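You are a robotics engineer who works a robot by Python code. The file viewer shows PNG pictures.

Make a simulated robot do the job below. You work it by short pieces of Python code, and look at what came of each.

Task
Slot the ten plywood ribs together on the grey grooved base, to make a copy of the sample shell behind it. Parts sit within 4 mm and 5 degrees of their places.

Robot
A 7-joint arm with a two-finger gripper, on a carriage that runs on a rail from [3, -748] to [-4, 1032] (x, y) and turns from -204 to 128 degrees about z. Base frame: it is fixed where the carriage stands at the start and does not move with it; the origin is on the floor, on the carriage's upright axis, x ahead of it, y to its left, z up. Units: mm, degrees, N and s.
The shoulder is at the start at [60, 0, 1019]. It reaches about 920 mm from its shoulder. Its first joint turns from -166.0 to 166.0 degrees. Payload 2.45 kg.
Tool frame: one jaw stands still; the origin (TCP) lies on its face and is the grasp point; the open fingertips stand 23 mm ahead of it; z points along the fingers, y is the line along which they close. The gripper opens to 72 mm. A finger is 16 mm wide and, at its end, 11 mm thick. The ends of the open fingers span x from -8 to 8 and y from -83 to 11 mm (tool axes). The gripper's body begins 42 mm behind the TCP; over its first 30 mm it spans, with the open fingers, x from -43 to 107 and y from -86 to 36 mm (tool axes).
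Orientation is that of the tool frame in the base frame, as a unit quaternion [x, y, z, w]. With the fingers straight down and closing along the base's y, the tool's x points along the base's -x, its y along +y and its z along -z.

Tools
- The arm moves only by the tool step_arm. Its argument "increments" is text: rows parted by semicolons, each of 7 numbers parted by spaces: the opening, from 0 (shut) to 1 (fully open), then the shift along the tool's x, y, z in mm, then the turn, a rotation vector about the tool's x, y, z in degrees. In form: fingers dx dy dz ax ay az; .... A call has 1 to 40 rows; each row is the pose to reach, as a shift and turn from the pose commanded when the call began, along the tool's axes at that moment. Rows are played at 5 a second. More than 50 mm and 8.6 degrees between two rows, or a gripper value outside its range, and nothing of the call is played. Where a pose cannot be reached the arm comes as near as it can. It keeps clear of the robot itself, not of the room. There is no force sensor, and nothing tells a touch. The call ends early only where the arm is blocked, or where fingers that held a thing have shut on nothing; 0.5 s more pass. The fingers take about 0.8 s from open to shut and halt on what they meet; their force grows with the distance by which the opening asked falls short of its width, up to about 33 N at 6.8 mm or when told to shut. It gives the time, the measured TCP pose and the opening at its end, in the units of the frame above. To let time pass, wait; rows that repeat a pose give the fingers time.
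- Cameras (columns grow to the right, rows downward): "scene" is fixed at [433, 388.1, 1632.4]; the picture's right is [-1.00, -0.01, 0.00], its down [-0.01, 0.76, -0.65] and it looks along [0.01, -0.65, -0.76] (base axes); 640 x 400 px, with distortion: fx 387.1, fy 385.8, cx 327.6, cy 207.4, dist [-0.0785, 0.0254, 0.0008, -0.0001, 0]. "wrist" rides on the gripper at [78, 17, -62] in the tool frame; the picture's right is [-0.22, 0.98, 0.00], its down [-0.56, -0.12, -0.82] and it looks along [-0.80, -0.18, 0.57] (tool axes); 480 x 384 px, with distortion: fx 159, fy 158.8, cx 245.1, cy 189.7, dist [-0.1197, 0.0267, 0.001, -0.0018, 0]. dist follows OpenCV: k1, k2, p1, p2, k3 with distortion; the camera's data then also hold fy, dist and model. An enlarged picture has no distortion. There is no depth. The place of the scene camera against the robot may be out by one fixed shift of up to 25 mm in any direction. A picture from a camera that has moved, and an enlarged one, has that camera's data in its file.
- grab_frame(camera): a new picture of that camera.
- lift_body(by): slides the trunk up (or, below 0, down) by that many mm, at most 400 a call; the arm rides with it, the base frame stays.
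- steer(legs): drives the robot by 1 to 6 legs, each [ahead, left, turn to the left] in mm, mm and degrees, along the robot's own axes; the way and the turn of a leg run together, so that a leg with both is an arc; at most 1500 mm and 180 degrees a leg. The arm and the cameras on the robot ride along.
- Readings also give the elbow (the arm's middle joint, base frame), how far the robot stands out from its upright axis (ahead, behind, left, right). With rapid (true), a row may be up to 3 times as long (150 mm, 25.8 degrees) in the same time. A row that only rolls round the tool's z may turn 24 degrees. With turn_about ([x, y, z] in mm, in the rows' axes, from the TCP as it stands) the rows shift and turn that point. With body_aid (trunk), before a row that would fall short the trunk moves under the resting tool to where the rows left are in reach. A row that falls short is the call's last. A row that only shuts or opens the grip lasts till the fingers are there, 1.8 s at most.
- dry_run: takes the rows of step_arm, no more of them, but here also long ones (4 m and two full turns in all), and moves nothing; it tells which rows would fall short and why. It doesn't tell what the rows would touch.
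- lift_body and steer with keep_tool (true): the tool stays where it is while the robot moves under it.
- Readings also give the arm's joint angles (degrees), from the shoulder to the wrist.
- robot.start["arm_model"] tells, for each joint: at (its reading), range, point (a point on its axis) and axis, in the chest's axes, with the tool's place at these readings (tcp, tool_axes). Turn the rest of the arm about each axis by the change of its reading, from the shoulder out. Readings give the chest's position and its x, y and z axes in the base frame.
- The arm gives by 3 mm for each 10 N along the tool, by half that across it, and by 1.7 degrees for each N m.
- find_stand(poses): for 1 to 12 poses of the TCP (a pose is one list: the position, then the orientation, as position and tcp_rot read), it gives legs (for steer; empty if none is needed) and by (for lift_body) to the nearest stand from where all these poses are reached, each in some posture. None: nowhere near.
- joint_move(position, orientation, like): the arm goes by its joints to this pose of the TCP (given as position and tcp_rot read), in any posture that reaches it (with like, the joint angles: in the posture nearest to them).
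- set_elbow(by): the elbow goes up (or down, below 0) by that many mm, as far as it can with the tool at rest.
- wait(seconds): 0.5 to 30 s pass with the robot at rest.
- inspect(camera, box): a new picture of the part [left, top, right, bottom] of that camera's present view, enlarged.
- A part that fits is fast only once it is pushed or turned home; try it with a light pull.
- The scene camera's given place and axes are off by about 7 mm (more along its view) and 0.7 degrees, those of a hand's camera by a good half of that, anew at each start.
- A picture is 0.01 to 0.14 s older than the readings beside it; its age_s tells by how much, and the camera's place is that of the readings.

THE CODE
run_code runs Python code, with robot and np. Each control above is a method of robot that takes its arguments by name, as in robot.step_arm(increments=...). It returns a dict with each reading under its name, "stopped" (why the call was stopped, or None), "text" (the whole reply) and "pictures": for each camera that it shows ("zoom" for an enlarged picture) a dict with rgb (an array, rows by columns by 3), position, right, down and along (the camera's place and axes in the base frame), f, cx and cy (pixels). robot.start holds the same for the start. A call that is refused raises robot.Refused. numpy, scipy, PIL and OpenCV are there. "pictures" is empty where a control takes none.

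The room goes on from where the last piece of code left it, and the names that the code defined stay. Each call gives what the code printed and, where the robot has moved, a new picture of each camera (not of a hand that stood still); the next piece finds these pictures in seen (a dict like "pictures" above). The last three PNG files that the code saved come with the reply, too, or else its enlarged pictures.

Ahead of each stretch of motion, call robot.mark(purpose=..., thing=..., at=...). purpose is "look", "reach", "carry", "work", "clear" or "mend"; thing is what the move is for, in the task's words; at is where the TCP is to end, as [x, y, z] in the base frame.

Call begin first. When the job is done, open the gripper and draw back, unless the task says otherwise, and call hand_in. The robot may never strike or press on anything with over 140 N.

Request:
begin()

```text
The code runs in /workdir/runs/start0.
clock: 0.0
position: [218.5, -420.7, 1216.0]
tcp_rot: [0.001, 1.0, 0.0, 0.0]
gripper_width: 71.7
joint angles: [60.4, 12.4, -11.3, 86.3, -27.3, 97.8, -101.5]
elbow: [115.9, -111.6, 1407.4]
trunk travel left (down, up): [-502.0, 88.0]
robot x, y, heading: [2.1, -0.7, -0.0]
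stands out: [278.0, 228.0, 1243.0, 958.0]
chest position: [1.0, 0.3, 1018.9]
chest axes: [[1.0, 0.0, 0.0], [0.0, 1.0, 0.0], [0.0, 0.0, 1.0]]
at 0 s; pictures: scene, wrist
```

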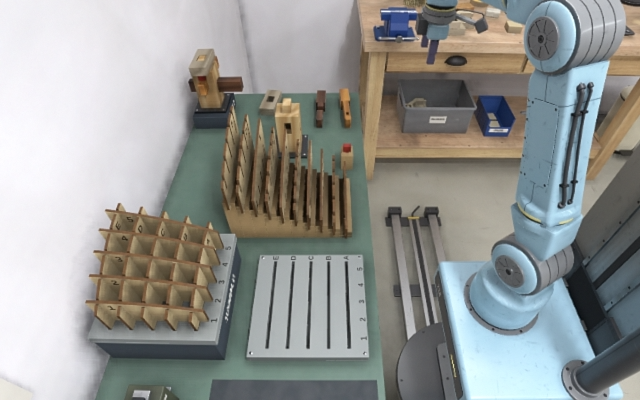

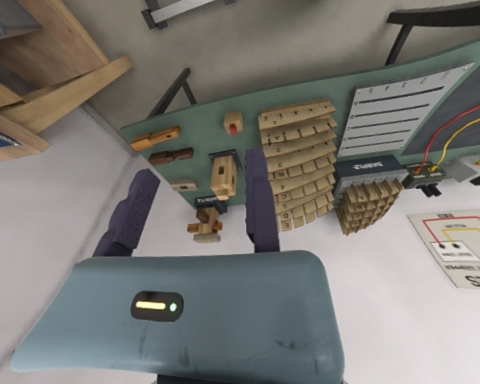

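```python
print(robot.start.keys())
print(robot.start['arm_model'])
print(robot.start['text'])
from PIL import Image
def save(p,name):
    Image.fromarray(p['rgb']).save(name)
a=robot.inspect(camera='scene',box=[205,90,375,250]); print(a['text']); print({k:v for k,v in a['pictures']['zoom'].items() if k!='rgb'}, a['pictures']['zoom']['rgb'].shape)
b=robot.inspect(camera='scene',box=[235,240,385,370])
c=robot.inspect(camera='scene',box=[75,190,255,370])
```

```text
dict_keys(['stopped', 'text', 'clock', 'position', 'tcp_rot', 'gripper_width', 'joint angles', 'elbow', 'trunk travel left (down, up)', 'robot x, y, heading', 'stands out', 'chest position', 'chest axes', 'pictures', 'arm_model'])
{'at': [60.36, 12.44, -11.28, 86.32, -27.34, 97.77, -101.51], 'range': [[-164.0, 164.0], [-84.0, 118.0], [-147.0, 147.0], [2.0, 147.0], [-164.0, 164.0], [-164.0, 164.0], [-172.0, 172.0]], 'point': [[60.0, 0.0, -168.4], [60.0, 0.0, 0.0], [73.0, -22.8, 118.9], [114.9, -111.6, 388.3], [150.3, -213.8, 410.7], [218.6, -420.9, 378.0], [218.6, -420.9, 308.0]], 'axis': [[0.0, 0.0, -1.0], [0.8692, 0.4945, 0.0], [0.1065, -0.1873, 0.9765], [0.9469, 0.3189, -0.0422], [0.3097, -0.9392, -0.1482], [0.8487, -0.1739, -0.4995], [0.0007, -0.0003, -1.0]], 'slides': [False, False, False, False, False, False, False], 'tcp': [218.7, -420.9, 196.4], 'tool_axes': [[-1.0, 0.0011, -0.0007], [0.0011, 1.0, -0.0003], [0.0007, -0.0003, -1.0]]}
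clock: 0.0
position: [218.5, -420.7, 1216.0]
tcp_rot: [0.001, 1.0, 0.0, 0.0]
gripper_width: 71.7
joint angles: [60.4, 12.4, -11.3, 86.3, -27.3, 97.8, -101.5]
elbow: [115.9, -111.6, 1407.4]
trunk travel left (down, up): [-502.0, 88.0]
robot x, y, heading: [2.1, -0.7, -0.0]
stands out: [278.0, 228.0, 1243.0, 958.0]
chest position: [1.0, 0.3, 1018.9]
chest axes: [[1.0, 0.0, 0.0], [0.0, 1.0, 0.0], [0.0, 0.0, 1.0]]
2.44 times; it has an f, cx and cy of its own
{'position': array([ 433. ,  388.1, 1632.4]), 'right': array([-1.    , -0.0084,  0.    ]), 'down': array([-0.0064,  0.7601, -0.6498]), 'along': array([ 0.0055, -0.6498, -0.7601]), 'f': 943.9, 'cx': 413.3, 'cy': 291.6, 'age_s': 0.092} (397, 640, 3)
at 0 s; pictures: 002_zoom.png, 003_zoom.png, 004_zoom.png
```

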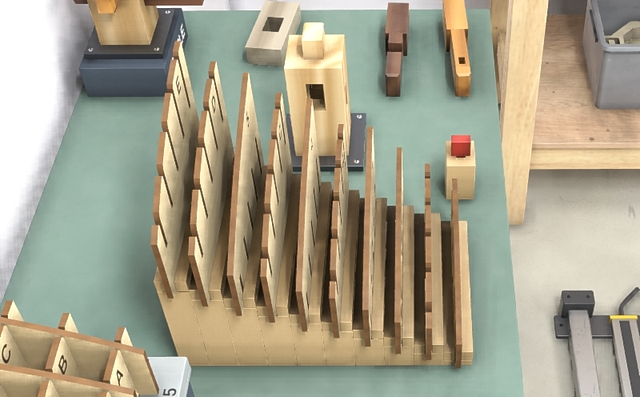

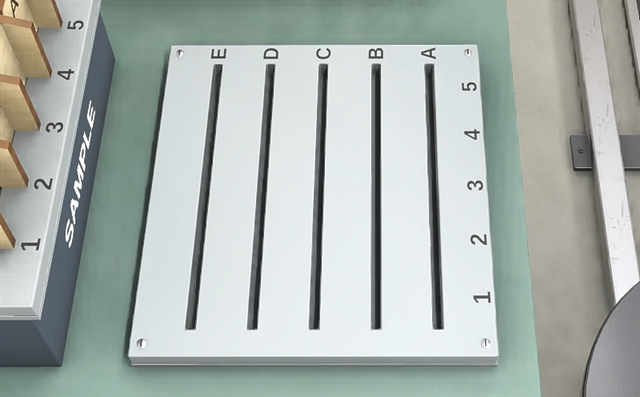

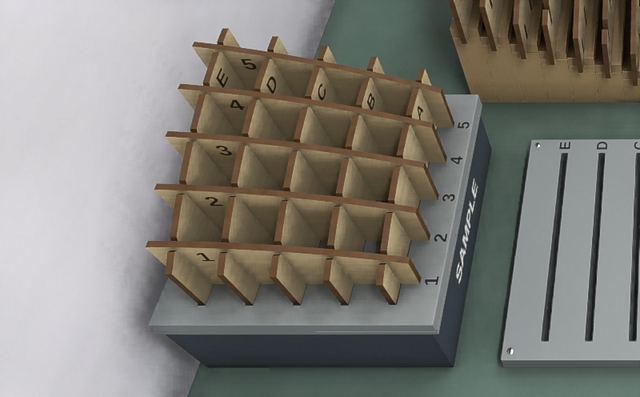

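```python
a=robot.inspect(camera='wrist',box=[250,90,350,240]); 
b=robot.inspect(camera='scene',box=[210,95,300,165])
c=robot.inspect(camera='scene',box=[210,165,310,240])
```

```text
at 0 s; pictures: 005_zoom.png, 006_zoom.png, 007_zoom.png
```

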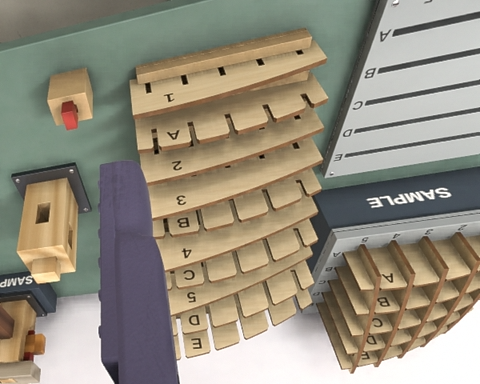

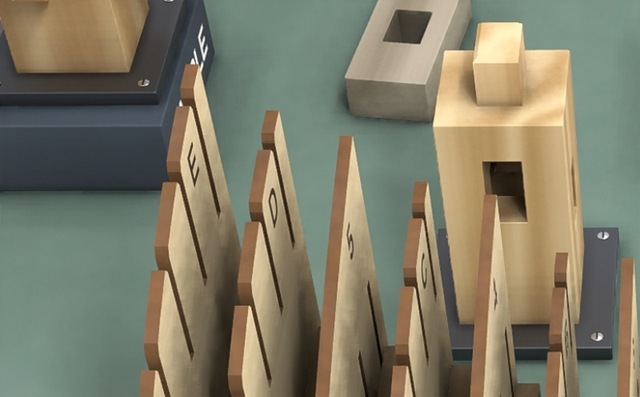

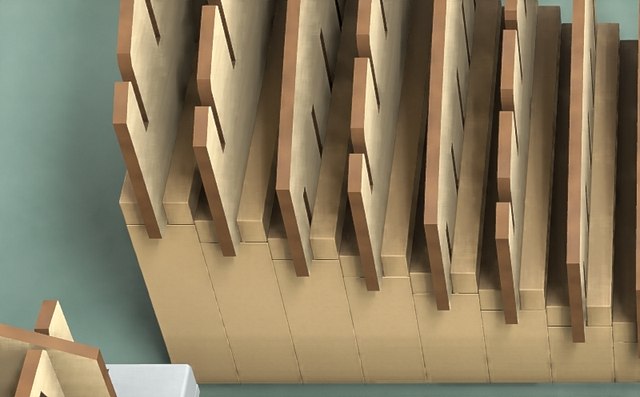

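```python
a=robot.inspect(camera='scene',box=[270,130,370,240]); 
b=robot.inspect(camera='scene',box=[85,200,235,275])
c=robot.inspect(camera='scene',box=[85,265,235,340])
```

```text
at 0 s; pictures: 008_zoom.png, 009_zoom.png, 010_zoom.png
```

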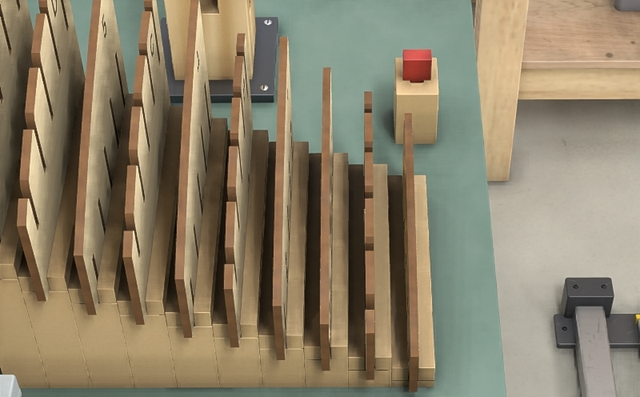

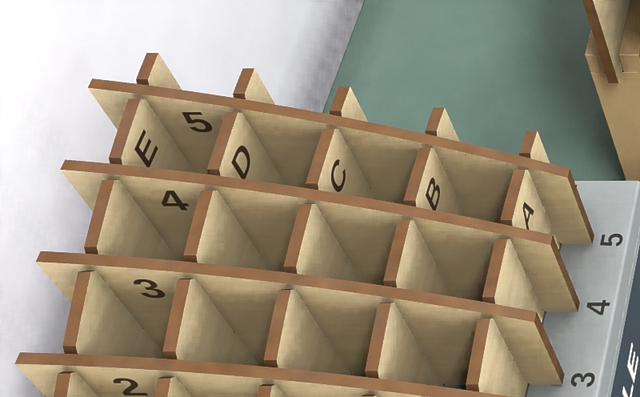

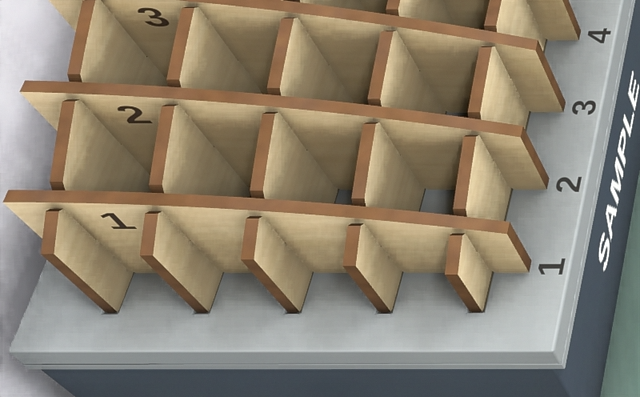

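```python
import time, cv2, pickle
from scipy.spatial.transform import Rotation as Rot
t=time.time()
a=robot.inspect(camera='scene',box=[240,240,340,300]); z=a['pictures']['zoom']; print(a['text'], z['f'],z['cx'],z['cy'],z['rgb'].shape, time.time()-t)
t=time.time()
a=robot.inspect(camera='wrist',box=[340,60,420,124]); z=a['pictures']['zoom']; print(a['text'], {k:v for k,v in z.items() if k!='rgb'},z['rgb'].shape, time.time()-t)
print({k:v for k,v in robot.start['pictures']['wrist'].items() if k!='rgb'})
print({k:v for k,v in a.items() if k!='pictures'})
```

```text
6.35 times; it has an f, cx and cy of its own 2458.6 560.9 -202.9 (397, 640, 3) 0.9115326404571533
4.69 times; it has an f, cx and cy of its own {'position': array([ 139.9, -403.6, 1279.1]), 'right': array([ 2.198e-01,  9.756e-01, -5.000e-04]), 'down': array([ 0.5584, -0.1254,  0.8201]), 'along': array([ 0.8   , -0.1805, -0.5722]), 'f': 746.3, 'cx': -478.1, 'cy': 712.1, 'age_s': 0.102} (384, 480, 3) 0.6212618350982666
{'position': array([ 139.9, -403.6, 1279.1]), 'right': array([ 2.198e-01,  9.756e-01, -5.000e-04]), 'down': array([ 0.5584, -0.1254,  0.8201]), 'along': array([ 0.8   , -0.1805, -0.5722]), 'f': 159.0, 'cx': 245.1, 'cy': 189.7, 'fy': 158.8, 'dist': array([-0.1197,  0.0267,  0.001 , -0.0018,  0.    ]), 'model': 'radial', 'age_s': 0.102}
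{'stopped': None, 'text': '4.69 times; it has an f, cx and cy of its own', '4.69 times; it has an f, cx and cy of its own': ''}
at 0 s; pictures: 011_zoom.png, 012_zoom.png
```

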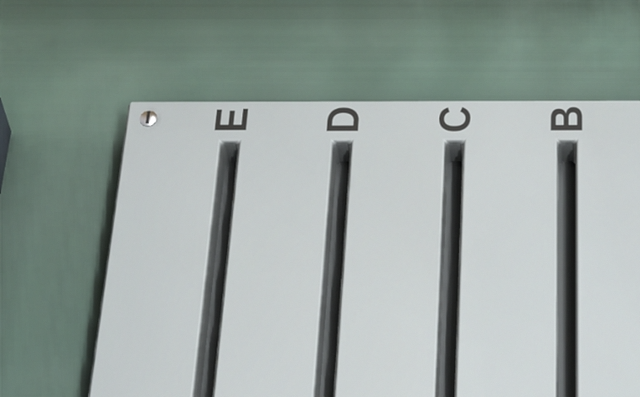

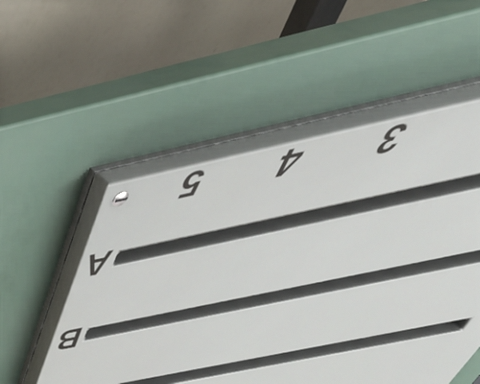

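```python
lib = r'''
import numpy as np, cv2, pickle, time
from PIL import Image
from scipy.spatial.transform import Rotation as Rot
from scipy.optimize import least_squares
np.set_printoptions(precision=2,suppress=True,linewidth=160)
def camR(p):
    R=np.stack([p['right'],p['down'],p['along']],1); u,s,vt=np.linalg.svd(R); return u@vt
def tiles(robot,cam,box,tw=None,th=None):
    if tw is None: tw,th=((100,60) if cam=='scene' else (72,56))
    l,t,r,b=box; nx=max(1,int(np.ceil((r-l)/tw))); ny=max(1,int(np.ceil((b-t)/th)))
    W,H=(640,400) if cam=='scene' else (480,384)
    xs=np.linspace(l,r,nx+1); ys=np.linspace(t,b,ny+1); out=[]
    for j in range(ny):
        for i in range(nx):
            bx=[max(0,int(xs[i])-2),max(0,int(ys[j])-2),min(W,int(xs[i+1])+3),min(H,int(ys[j+1])+3)]
            out.append(robot.inspect(camera=cam,box=bx)['pictures']['zoom'])
    return out
class View:
    def __init__(s,cam,tl,tcp=None,q=None):
        s.cam=cam; s.tl=tl; s.C0=np.array(tl[0]['position'],float); s.R0=camR(tl[0]); s.C=s.C0.copy(); s.R=s.R0.copy()
        s.tcp=None if tcp is None else np.array(tcp,float); s.q=q
def sample_dirs(v,d):
    # d: (...,3) camera-frame directions
    x=d[...,0]/d[...,2]; y=d[...,1]/d[...,2]
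    out=np.zeros(d.shape[:-1]+(3,),np.uint8); best=np.full(d.shape[:-1],-1e9)
    for p in v.tl:
        h,w=p['rgb'].shape[:2]
        u=(x*p['f']+p['cx']+PIXOFF).astype(np.float32); vv=(y*p['f']+p['cy']+PIXOFF).astype(np.float32)
        m=np.minimum(np.minimum(u,w-1-u),np.minimum(vv,h-1-vv))
        sc=np.where((m>=0)&(d[...,2]>0),np.minimum(m,20)*100+p['f']+m*0.01,-1e9)
        k=sc>best
        if k.any():
            im=cv2.remap(p['rgb'],u,vv,cv2.INTER_CUBIC); out[k]=im[k]; best[k]=sc[k]
    return out
PIXOFF=0.0
def sample_pts(v,P): return sample_dirs(v,(P-v.C)@v.R)
class Virt:
    # virtual pinhole picture looking at target
    def __init__(s,v,target,f,w=1000,h=800,up=(0,0,1)):
        a=np.array(target,float)-v.C; a/=np.linalg.norm(a); r=np.cross(a,up); r/=np.linalg.norm(r); d=np.cross(a,r)
        s.M=v.R.T@np.stack([r,d,a],1); s.v=v; s.f=f; s.w=w; s.h=h
        X,Y=np.meshgrid((np.arange(w)-w/2)/f,(np.arange(h)-h/2)/f)
        s.im=sample_dirs(v,np.stack([X,Y,np.ones_like(X)],-1)@s.M.T)
    def dcam(s,u,v):
        d=s.M@np.array([(u-s.w/2)/s.f,(v-s.h/2)/s.f,1]); return d/np.linalg.norm(d)
    def ray(s,u,v): return s.v.C, s.v.R@s.dcam(u,v)
    def proj(s,P):
        d=((np.array(P,float)-s.v.C)@s.v.R)@s.M
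        return np.stack([d[...,0]/d[...,2]*s.f+s.w/2,d[...,1]/d[...,2]*s.f+s.h/2],-1)
def tri(rays):
    A=np.zeros((3,3));b=np.zeros(3)
    for c,d in rays:
        M=np.eye(3)-np.outer(d,d);A+=M;b+=M@c
    P=np.linalg.solve(A,b)
    return P,np.array([np.linalg.norm(np.cross(P-c,d)) for c,d in rays])
def hit(ray,axis,val):
    c,d=ray; return c+d*(val-c[axis])/d[axis]
def ortho(v,O,U,V,ur,vr,res):
    us=np.arange(ur[0],ur[1],res*np.sign(ur[1]-ur[0])); vs=np.arange(vr[0],vr[1],res*np.sign(vr[1]-vr[0]))
    A,B=np.meshgrid(us,vs)
    P=np.array(O,float)+A[...,None]*np.array(U,float)+B[...,None]*np.array(V,float)
    return sample_pts(v,P),us,vs
def ticks(im,us,vs,step=10,grid=False):
    im=im.copy();h,w=im.shape[:2]
    ov=im.copy()
    for val in np.arange(np.ceil(us.min()/step)*step,us.max(),step):
        x=int(round((val-us[0])/(us[1]-us[0]))); cv2.line(im,(x,0),(x,8),(255,0,0),1); cv2.putText(im,'%g'%val,(x-12,20),0,0.36,(255,0,0),1)
        if grid: cv2.line(ov,(x,0),(x,h),(0,255,255),1)
    for val in np.arange(np.ceil(vs.min()/step)*step,vs.max(),step):
        y=int(round((val-vs[0])/(vs[1]-vs[0]))); cv2.line(im,(0,y),(8,y),(255,0,0),1); cv2.putText(im,'%g'%val,(10,y+4),0,0.36,(255,0,0),1)
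        if grid: cv2.line(ov,(0,y),(w,y),(0,255,255),1)
    if grid: im=cv2.addWeighted(im,0.75,ov,0.25,0)
    return im
def sv(im,name): Image.fromarray(im).save(name)
'''
open('lib.py','w').write(lib); exec(lib)
t=time.time()
S0=View('scene',tiles(robot,'scene',[80,90,380,370]))
W0=View('wrist',tiles(robot,'wrist',[240,50,480,245],60,48),robot.start['position'],robot.start['tcp_rot'])
print(time.time()-t)
vs=Virt(S0,[480,20,780],2000,1000,900,up=(0,-1,0)); sv(vs.im,'a.png')
vw=Virt(W0,[480,20,780],1800,1000,900); sv(vw.im,'b.png')
```

```text
20.54070520401001
at 0 s; pictures: a.png, b.png
```

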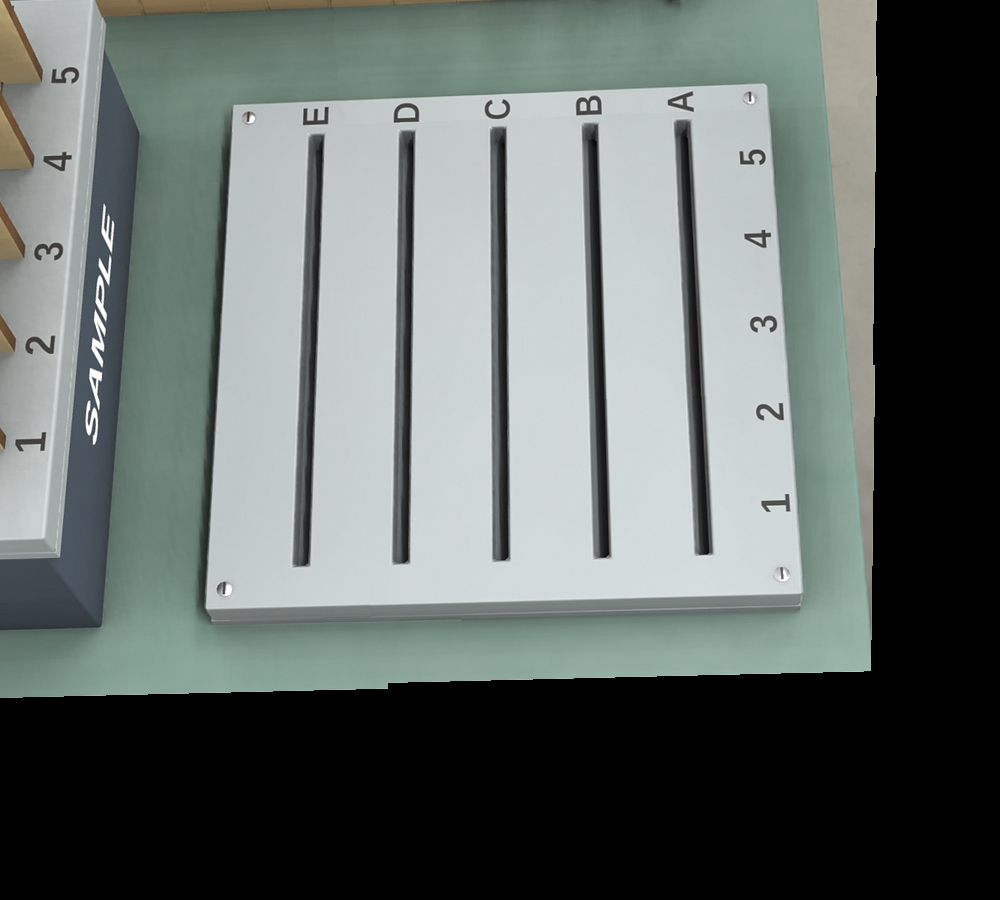

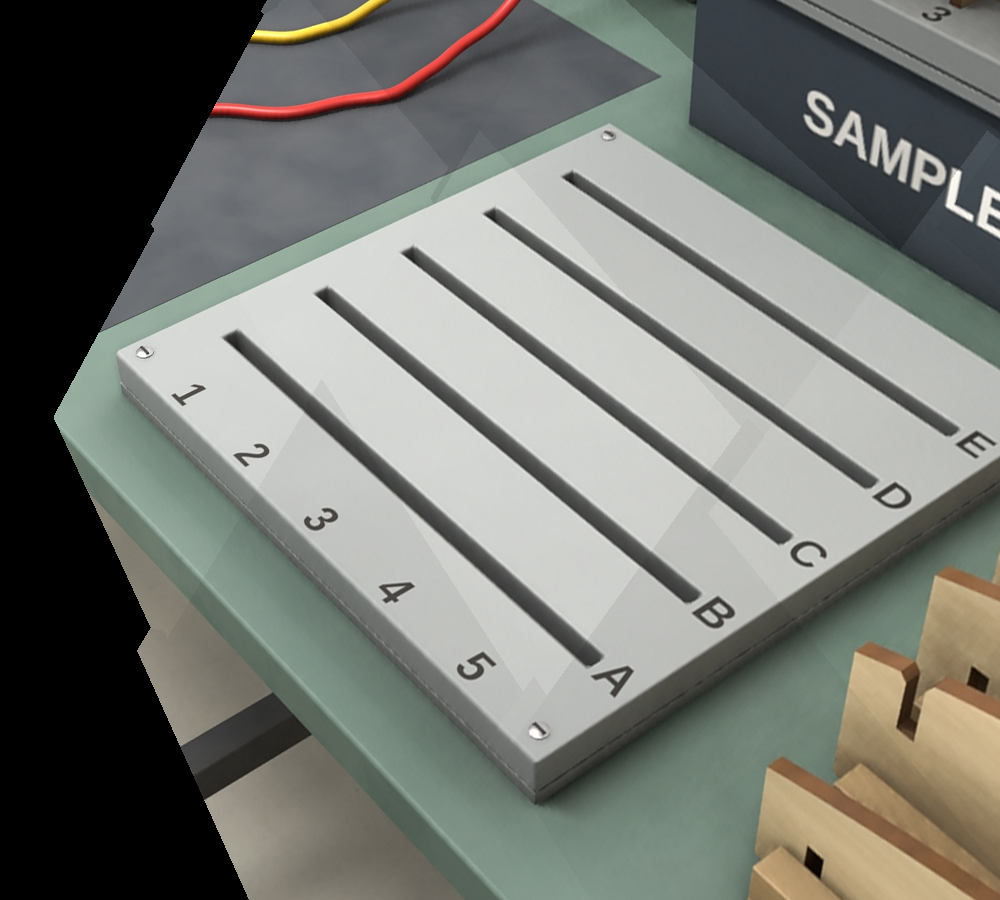

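```python
prs={'sA1':((782,574),(144,351)),'sA5':((750,98),(539,731)),'sE1':((224.5,589),(608,134)),
'gA1':((704,555),(229,334)),'gB1':((602,558),(321,290)),'gC1':((501,561),(407,249)),'gD1':((401,564),(489,210)),'gE1':((301,566),(568,174)),
'gA5':((682,120),(597,664)),'gE5':((317,134),(955,433))}
for k,(a,b) in prs.items(): print(k,*tri([vs.ray(*a),vw.ray(*b)]))
vs2=Virt(S0,[510,-260,860],2400,1100,1000,up=(0,-1,0)); sv(vs2.im,'a.png')
vw2=Virt(W0,[510,-260,860],1300,1100,1000); sv(vw2.im,'b.png')
vw3=Virt(W0,[790,30,860],1900,1000,900); sv(vw3.im,'c.png')
```

```text
sA1 [363.62 102.25 838.09] [5.43 5.43]
sA5 [ 364.88 -134.46  836.45] [5.39 5.39]
sE1 [599.7 102.8 839.2] [6.95 6.95]
gA1 [395.63  92.3  836.39] [5.45 5.45]
gB1 [438.91  92.5  836.73] [5.83 5.83]
gC1 [481.82  92.72 836.92] [6.05 6.05]
gD1 [524.66  92.87 837.16] [6.48 6.48]
gE1 [567.74  92.46 837.05] [6.86 6.86]
gA5 [ 397.01 -124.56  835.47] [5.68 5.68]
gE5 [ 568.6  -124.09  836.97] [7.18 7.18]
at 0 s; pictures: a.png, b.png, c.png
```

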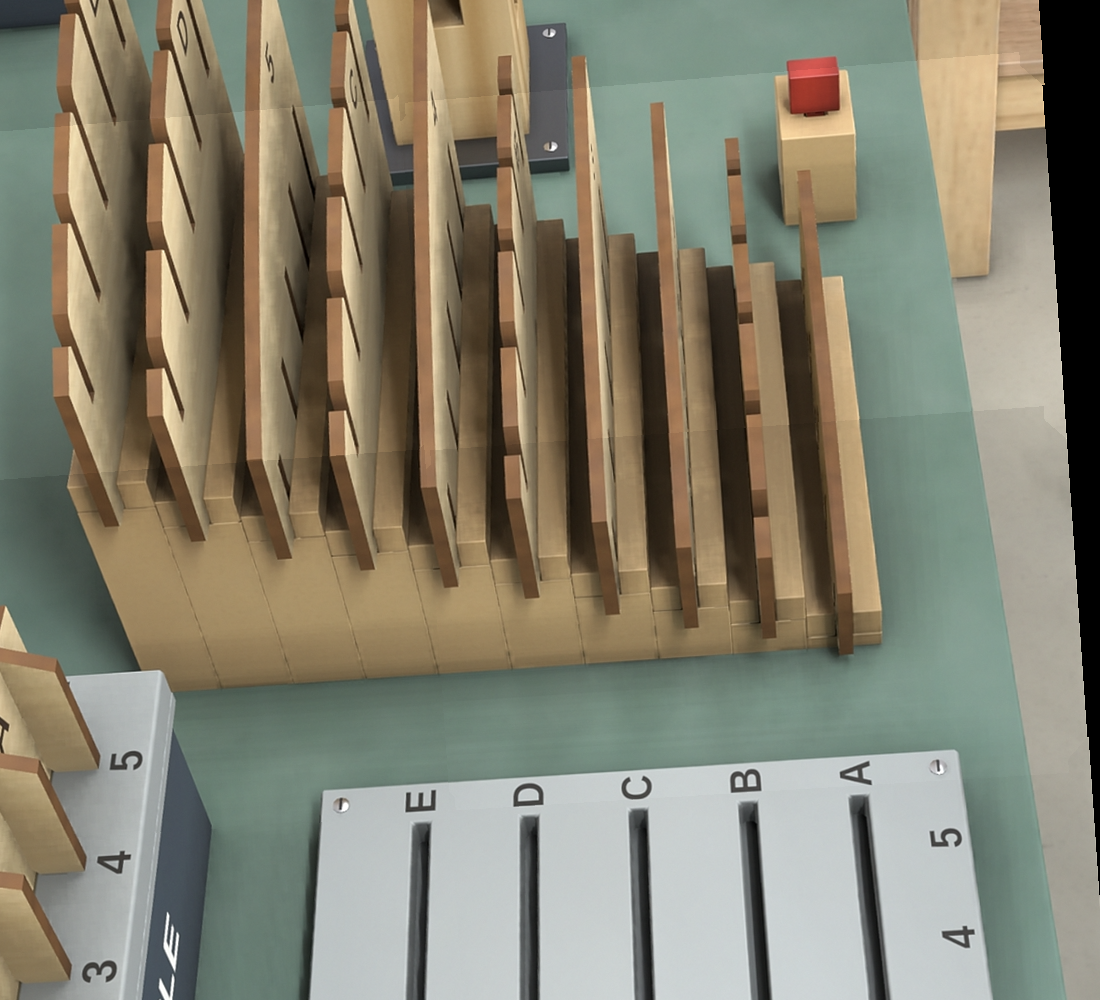

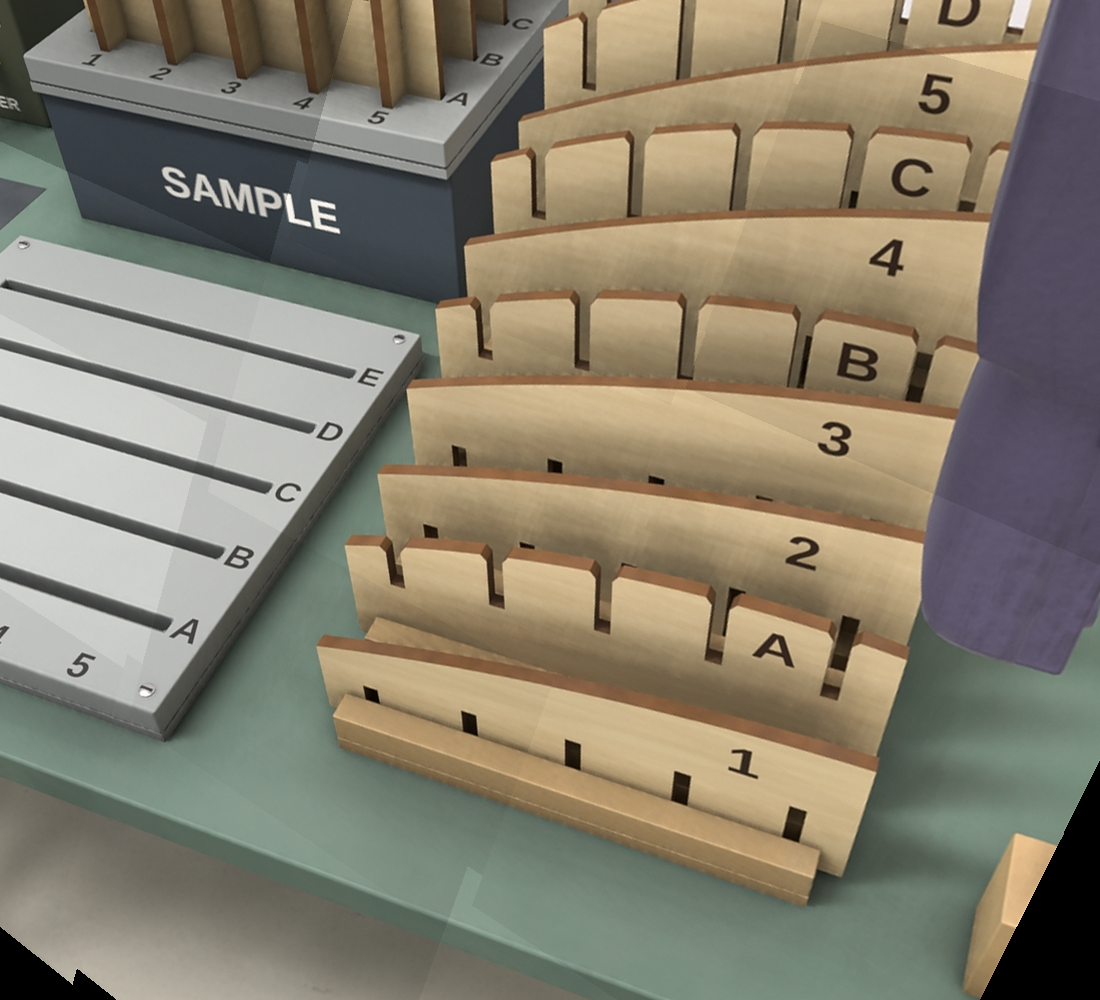

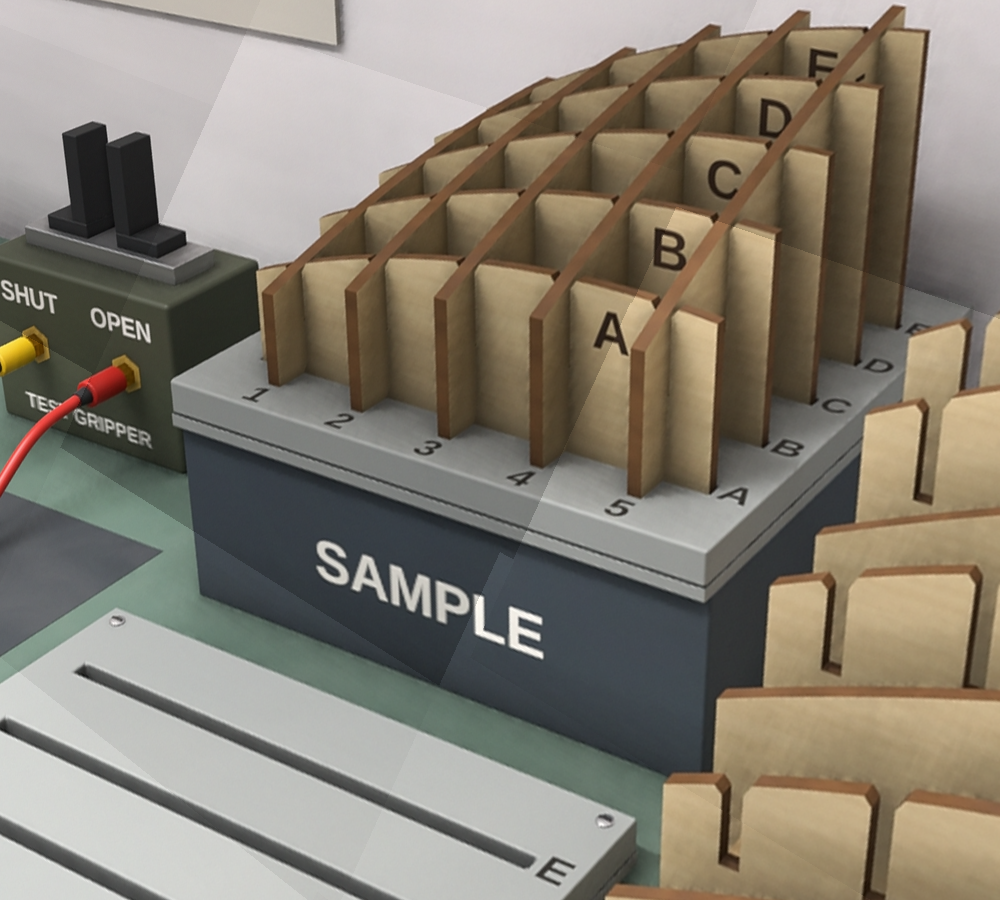

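```python
a=robot.inspect(camera='scene',box=[390,0,500,72])['pictures']['zoom']; sv(cv2.resize(a['rgb'],None,fx=1.6,fy=1.6,interpolation=cv2.INTER_CUBIC),'a.png'); G0=a
b=robot.inspect(camera='wrist',box=[80,130,300,280])['pictures']['zoom']; sv(cv2.resize(b['rgb'],None,fx=2,fy=2,interpolation=cv2.INTER_CUBIC),'b.png')
vw4=Virt(W0,[600,-300,1000],1700,1100,900); sv(vw4.im,'c.png')
```

```text
at 0 s; pictures: a.png, b.png, c.png
```

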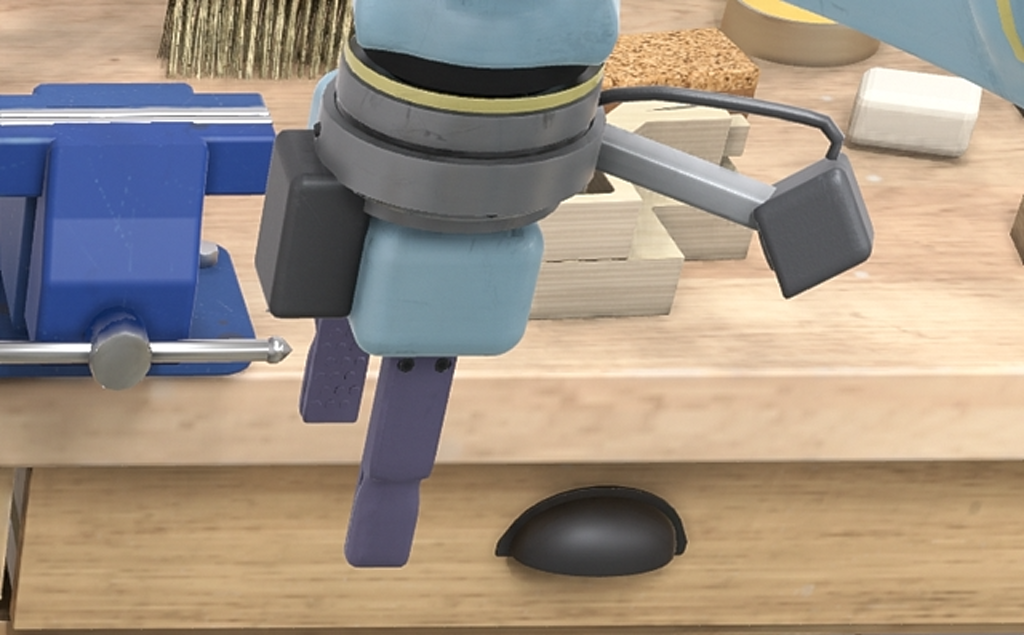

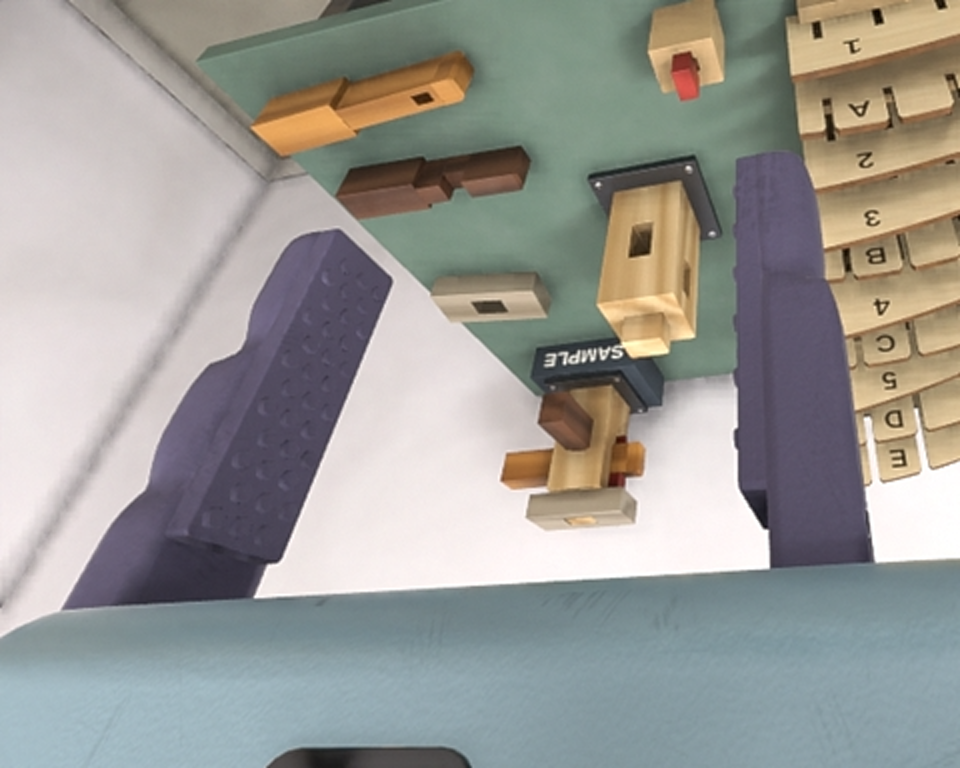

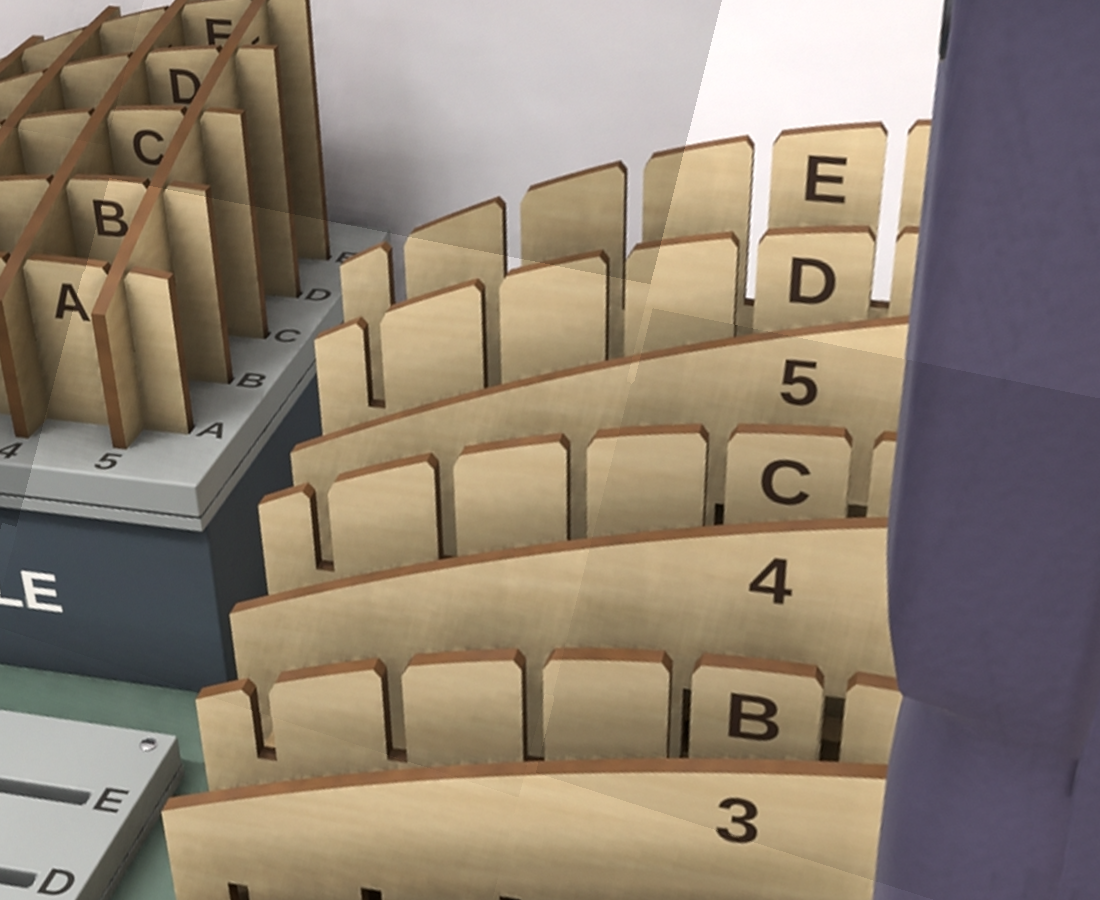

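```python
obs0={k:(vs.dcam(*a),vw.dcam(*b)) for k,(a,b) in prs.items() if k not in('gA5','gE5')}
rk={'2':((690,547),(377,476)),'3':((605,521),(407,388)),'B':((520,497),(436,306)),'4':((435,487),(465,244)),'C':((344,443),(491,160)),'5':((261,460),(519,121)),'D':((162,400),(544,28)),
'1far':((810,171),(876,771)),'Afar':((738,139),(907,659))}
for k,(a,b) in rk.items(): obs0['r'+k]=(vs2.dcam(*a),vw2.dcam(*b))
obs0['rE']=(vs2.dcam(68,376),vw4.dcam(341,262))
obs0['sE5']=(vs.dcam(249,118),vw3.dcam(604,820))
obs0['sampc']=(vs2.dcam(162,671),vw3.dcam(706,552))
def res(x):
    C=S0.C0+x[:3]; R=Rot.from_rotvec(np.radians(x[3:6])).as_matrix()@S0.R0
    C2=W0.C0+x[6:9]; R2=Rot.from_rotvec(np.radians(x[9:12])).as_matrix()@W0.R0
    r=[]
    for k,(a,b) in obs0.items():
        n=np.cross(R@a,R2@b); n/=np.linalg.norm(n); r.append(n@(C-C2)/0.4)
    return np.r_[r,x[:3]/14,x[3:6]/0.5,x[6:9]/2.5,x[9:]/0.25]
o=least_squares(res,np.zeros(12)); x=o.x; print(x,o.fun)
S0.C=S0.C0+x[:3]; S0.R=Rot.from_rotvec(np.radians(x[3:6])).as_matrix()@S0.R0
W0.C=W0.C0+x[6:9]; W0.R=Rot.from_rotvec(np.radians(x[9:12])).as_matrix()@W0.R0
for k,(a,b) in obs0.items(): print(k,*tri([(S0.C,S0.R@a),(W0.C,W0.R@b)]))
# finger tip check
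d=np.array([(378/1.6-G0['cx'])/G0['f'],(566/1.6-G0['cy'])/G0['f'],1]); d=S0.R@d; d/=np.linalg.norm(d)
print(hit((S0.C,d),1,-420.7+11), 'expected',218.5,1193)
```

```text
[-11.55 -30.41 -17.77  -0.82  -0.56  -0.3    0.37   0.97   0.57   0.22   0.13   0.07] [ 2.04  1.05 -2.17  2.25  0.95  0.43 -1.   -2.15  1.92 -0.29 -2.67 -3.19  4.18 -4.56  5.42 -0.17 -0.91  5.77 -2.03 -4.03 -0.83 -2.17 -1.27 -1.65 -1.12 -0.59
  0.15  0.39  0.23  0.9   0.54  0.29]
sA1 [356.28  77.57 862.5 ] [0.41 0.41]
sA5 [ 356.67 -148.17  862.1 ] [0.21 0.21]
sE1 [580.72  77.93 864.48] [0.43 0.43]
gA1 [386.7   68.05 861.05] [0.45 0.45]
gB1 [427.84  68.22 861.53] [0.19 0.19]
gC1 [468.64  68.41 861.88] [0.09 0.09]
gD1 [509.38  68.52 862.26] [0.2 0.2]
gE1 [550.32  68.09 862.33] [0.43 0.43]
r2 [ 442.34 -212.13  923.09] [0.38 0.38]
r3 [ 472.74 -211.79  942.47] [0.06 0.06]
rB [ 502.44 -211.47  960.29] [0.53 0.53]
r4 [ 532.27 -211.22  969.68] [0.64 0.64]
rC [ 560.36 -212.71  993.5 ] [0.84 0.84]
r5 [ 591.65 -210.81  992.  ] [0.91 0.91]
rD [ 619.34 -212.9  1022.1 ] [1.08 1.08]
r1far [ 382.93 -417.3   920.66] [0.03 0.03]
rAfar [ 412.73 -417.24  942.16] [0.18 0.18]
rE [ 648.77 -213.16 1037.19] [1.15 1.15]
sE5 [ 581.46 -147.34  864.18] [0.41 0.41]
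sampc [ 632.33 -154.36  946.61] [0.81 0.81]
[ 208.73 -409.7  1205.31] expected 218.5 1193
at 0 s; pictures: none, as the robot has not moved
```

```python
R_N=Rot.from_quat([0,1,0,0]); R_L=Rot.from_euler('z',-90,degrees=True)*R_N
print(R_L.as_matrix(), R_L.as_quat())
qL=list(R_L.as_quat()); qN=[0,1,0,0]
poses=[[655,-335,1180]+qL,[655,-335,1060]+qL,[385,-335,890]+qL,[390,-60,900]+qL,[560,-60,960]+qL,[490,60,900]+qN,[490,-120,960]+qN]
print(robot.find_stand(poses=poses)['text'])
p0=np.array(robot.start['position'])
def rel(p0,R0,p,R): return np.r_[R0.inv().apply(np.array(p)-p0),np.degrees((R0.inv()*R).as_rotvec())]
rows=';'.join('0.3 '+' '.join('%.2f'%v for v in rel(p0,R_N,p[:3],Rot.from_quat(p[3:]))) for p in poses)
print(robot.dry_run(increments=rows)['text'])
```

```text
[[-0.  1.  0.]
 [ 1.  0.  0.]
 [ 0.  0. -1.]] [0.71 0.71 0.   0.  ]
legs: [[1.0, -230.2, 0.0]]
by: 0.0
would fall short: row 1, 2 (row 1: the arm is stretched; short by 47.0 mm and 9.0 degrees; another posture of the arm reaches the last pose; with body_aid the robot looks for a place from which the rows are in reach)
at 0 s; pictures: scene, wrist
```

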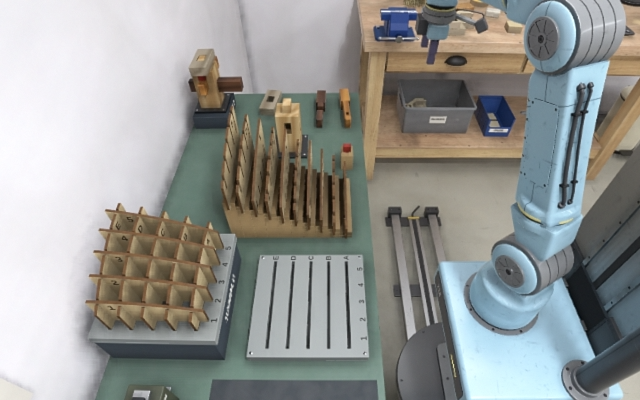

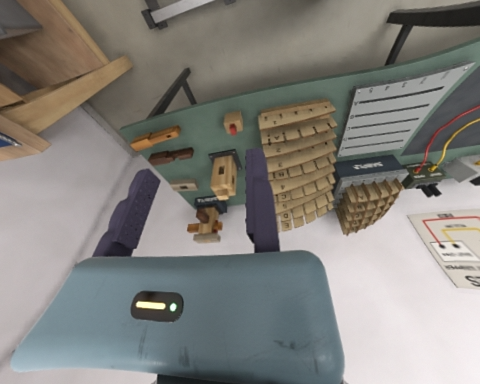

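```python
robot.mark(purpose='reach',thing='plywood rib E',at=[655,-335,1075])
r=robot.steer(legs=[[1.0,-230,0]],keep_tool=True); print(r['text'])
print({k:v for k,v in r['pictures']['wrist'].items() if k!='rgb'})
```

```text
clock: 5.2
position: [216.7, -418.2, 1216.0]
tcp_rot: [0.002, 1.0, 0.0, 0.001]
gripper_width: 71.7
joint angles: [48.8, -16.5, -1.2, 117.1, -28.9, 94.9, -78.5]
elbow: [9.4, -167.4, 1419.1]
trunk travel left (down, up): [-502.0, 88.0]
robot x, y, heading: [0.4, -229.6, -0.4]
stands out: [277.0, 228.0, 1469.0, 732.0]
chest position: [1.0, -226.7, 1019.4]
chest axes: [[1.0, -0.0031, 0.0], [0.0031, 1.0, -0.0001], [0.0, 0.0001, 1.0]]
Traceback (most recent call last):
  File "code10", line 4, in <module>
    print({k:v for k,v in r['pictures']['wrist'].items() if k!='rgb'})
                          ~~~~~~~~~~~~~^^^^^^^^^
KeyError: 'wrist'
at 5 s; pictures: scene, wrist
```

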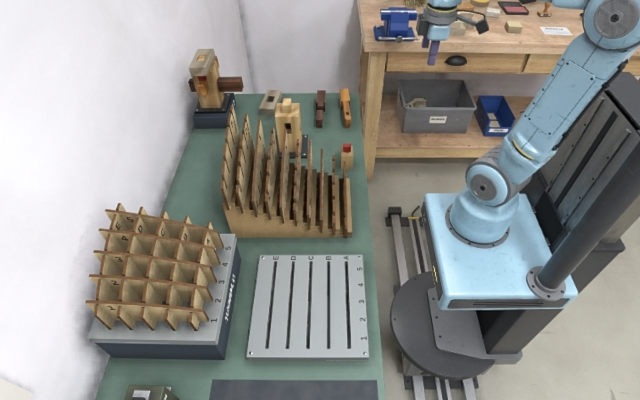

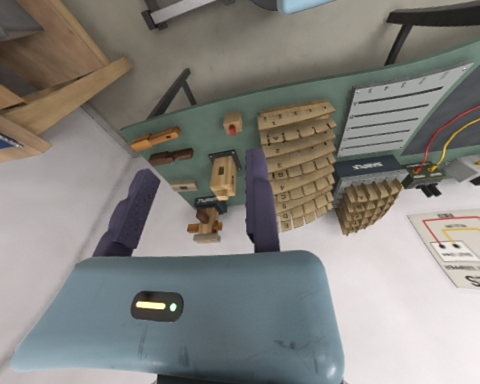

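```python
lib2=r'''
def rel(p0,R0,p,R): return np.r_[R0.inv().apply(np.array(p)-p0),np.degrees((R0.inv()*R).as_rotvec())]
def Ryaw(a): return Rot.from_euler('z',a,degrees=True)*Rot.from_quat([0,1,0,0])
class St: pass
def play(poses,dry=False,**kw):
    # poses: list of (grip,p,R)
    rows=';'.join('%.3f '%g+' '.join('%.3f'%v for v in rel(st.p,st.R,p,R)) for g,p,R in poses)
    if dry: return robot.dry_run(increments=rows)['text']
    r=robot.step_arm(increments=rows,**kw)
    st.g,st.p,st.R=poses[-1][0],np.array(poses[-1][1],float),poses[-1][2]; st.last=r
    e=np.array(r['position'])-st.p; er=np.degrees((Rot.from_quat(r['tcp_rot'])*st.R.inv()).as_rotvec())
    st.log.append((st.p.copy(),st.R,r['position'],r['tcp_rot'],r['gripper_width'],r['joint angles'],r['chest position']))
    print('t',r['clock'],'cmd',st.p,'read-cmd',e,'rot',er,'grip',r['gripper_width'],'stopped:',r['stopped'],'q',r['joint angles'],'chest',r['chest position'])
    if r['stopped']: print(r['text'])
    return r
def ease(n):
    # trapezoid-like profile, n rows
    if n<=2: return np.arange(1,n+1)/n
    w=np.minimum(np.minimum(np.arange(n)+0.6,np.arange(n)[::-1]+0.6),2.0); return np.cumsum(w)/w.sum()
def line(p,R=None,g=None,step=35,astep=7,start=None):
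    g0,p0,R0=start if start else (st.g,st.p,st.R)
    p=np.array(p,float); p0=np.array(p0,float); R=R0 if R is None else R; g=g0 if g is None else g
    rv=(R*R0.inv()).as_rotvec(); L=np.linalg.norm(p-p0); A=np.degrees(np.linalg.norm(rv)); n=1
    while True:
        s=ease(n); m=np.diff(np.r_[0,s]).max()
        if m*L<=step and m*A<=astep: break
        n+=1
    return [(g0+(g-g0)*t,p0+(p-p0)*t,Rot.from_rotvec(rv*t)*R0) for t in s]
def wview(box=(0,0,480,262),tw=80,th=66):
    v=View('wrist',tiles(robot,'wrist',box,tw,th),st.last['position'],st.last['tcp_rot']); v.cp=st.p.copy(); v.cR=st.R; v.gw=st.last['gripper_width']; return v
'''
open('lib2.py','w').write(lib2); exec(lib2)
st=St(); st.log=[]; st.last=r; st.p=np.array(r['position']); st.R=Rot.from_quat(r['tcp_rot']); st.g=1.0
print({k:v for k,v in seen['wrist'].items() if k!='rgb'})
W1=wview((100,50,480,262))
goal=np.array([652,-335,1150.]); mid=st.p+(goal-st.p)*0.42
print(play(line(goal,Ryaw(-90),0.22),dry=True))
r=play(line(mid,Ryaw(-38),0.6))
print(r['text'], r['pictures'].keys())
W2=wview()
```

```text
{'position': array([ 139.8, -400.2, 1280. ]), 'right': array([0.22, 0.98, 0.  ]), 'down': array([ 0.56, -0.13,  0.82]), 'along': array([ 0.8 , -0.18, -0.57]), 'f': 159.0, 'cx': 245.1, 'cy': 189.7, 'fy': 158.8, 'dist': array([-0.12,  0.03,  0.  , -0.  ,  0.  ]), 'model': 'radial', 'age_s': 0.113}
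every row is in reach
t 7.1 cmd [ 399.53 -383.26 1188.28] read-cmd [0.17 0.56 0.42] rot [-0.15 -0.07 -0.07] grip 44.9 stopped: None q [41.9, 1.9, 17.9, 104.3, -26.4, 87.7, -11.5] chest [1.0, -226.8, 1019.4]
clock: 7.1
position: [399.7, -382.7, 1188.7]
tcp_rot: [0.326, 0.945, -0.001, 0.001]
gripper_width: 44.9
joint angles: [41.9, 1.9, 17.9, 104.3, -26.4, 87.7, -11.5]
elbow: [104.3, -250.5, 1421.8]
joints allow a turn about the tool's z of: [180.0, -160.0]
trunk travel left (down, up): [-502.0, 88.0]
robot x, y, heading: [0.4, -229.6, -0.4]
stands out: [464.0, 228.0, 1470.0, 732.0]
chest position: [1.0, -226.8, 1019.4]
chest axes: [[1.0, -0.0031, 0.0], [0.0031, 1.0, -0.0001], [0.0, 0.0001, 1.0]] dict_keys([])
at 7 s; pictures: scene, wrist, 098_zoom.png, 099_zoom.png, 100_zoom.png
```

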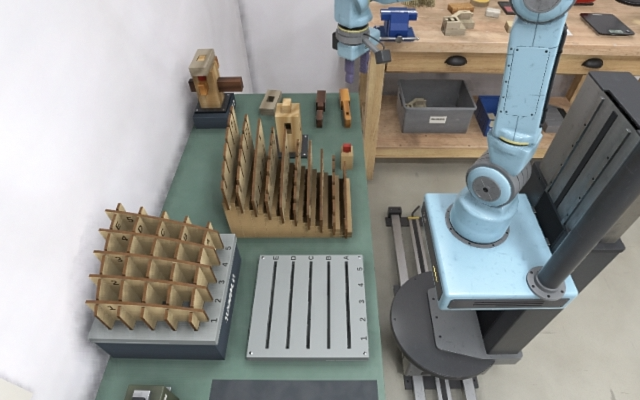

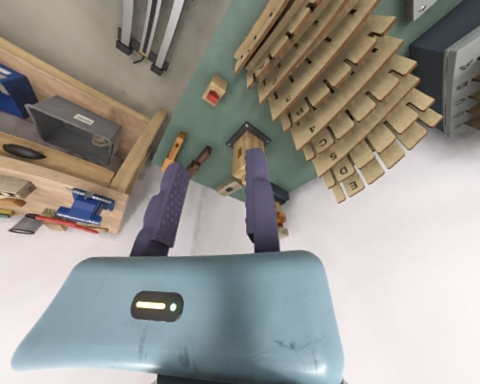

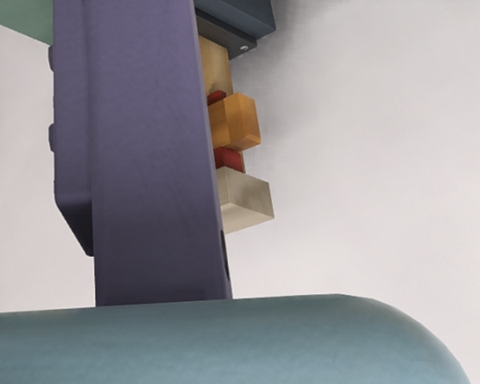

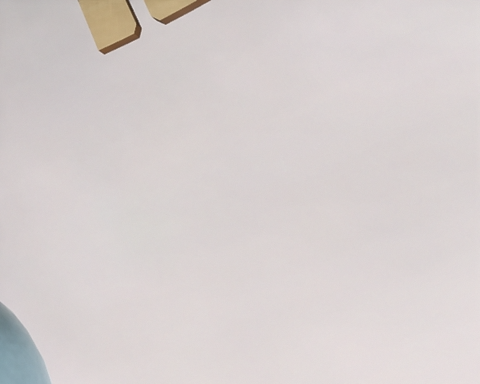

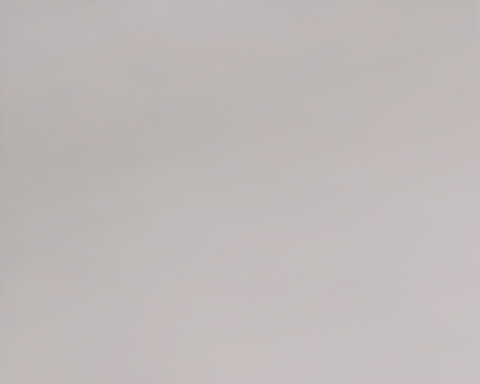

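```python
print(W2.C0, W2.tcp, W1.C0, W1.tcp)
for v in (W0,W1,W2):
    Rt=Rot.from_quat(v.q); print(Rt.inv().apply(v.C0-v.tcp), np.round((Rt.as_matrix().T@v.R0).T.ravel(),4).tolist())
G2=robot.inspect(camera='scene',box=[305,30,405,92])['pictures']['zoom']; sv(cv2.resize(G2['rgb'],None,fx=1.6,fy=1.6,interpolation=cv2.INTER_CUBIC),'a.png')
v2=Virt(W2,[510,-290,950],900,1300,1100,up=(1,0,0)); sv(v2.im,'b.png')
```

```text
[ 348.8 -321.8 1252.9] [ 399.7 -382.7 1188.7] [ 139.8 -400.2 1280. ] [ 216.7 -418.2 1216. ]
[ 78.63  16.94 -63.1 ] [-0.2178, 0.976, 0.0005, -0.5586, -0.1243, -0.8201, -0.8003, -0.1789, 0.5722]
[ 76.84  17.69 -64.15] [-0.2163, 0.9763, -0.0007, -0.5611, -0.1249, -0.8183, -0.799, -0.1766, 0.5748]
[ 77.46  16.48 -64.42] [-0.2176, 0.976, 0.0007, -0.5592, -0.1241, -0.8197, -0.8, -0.1787, 0.5728]
at 7 s; pictures: a.png, b.png
```

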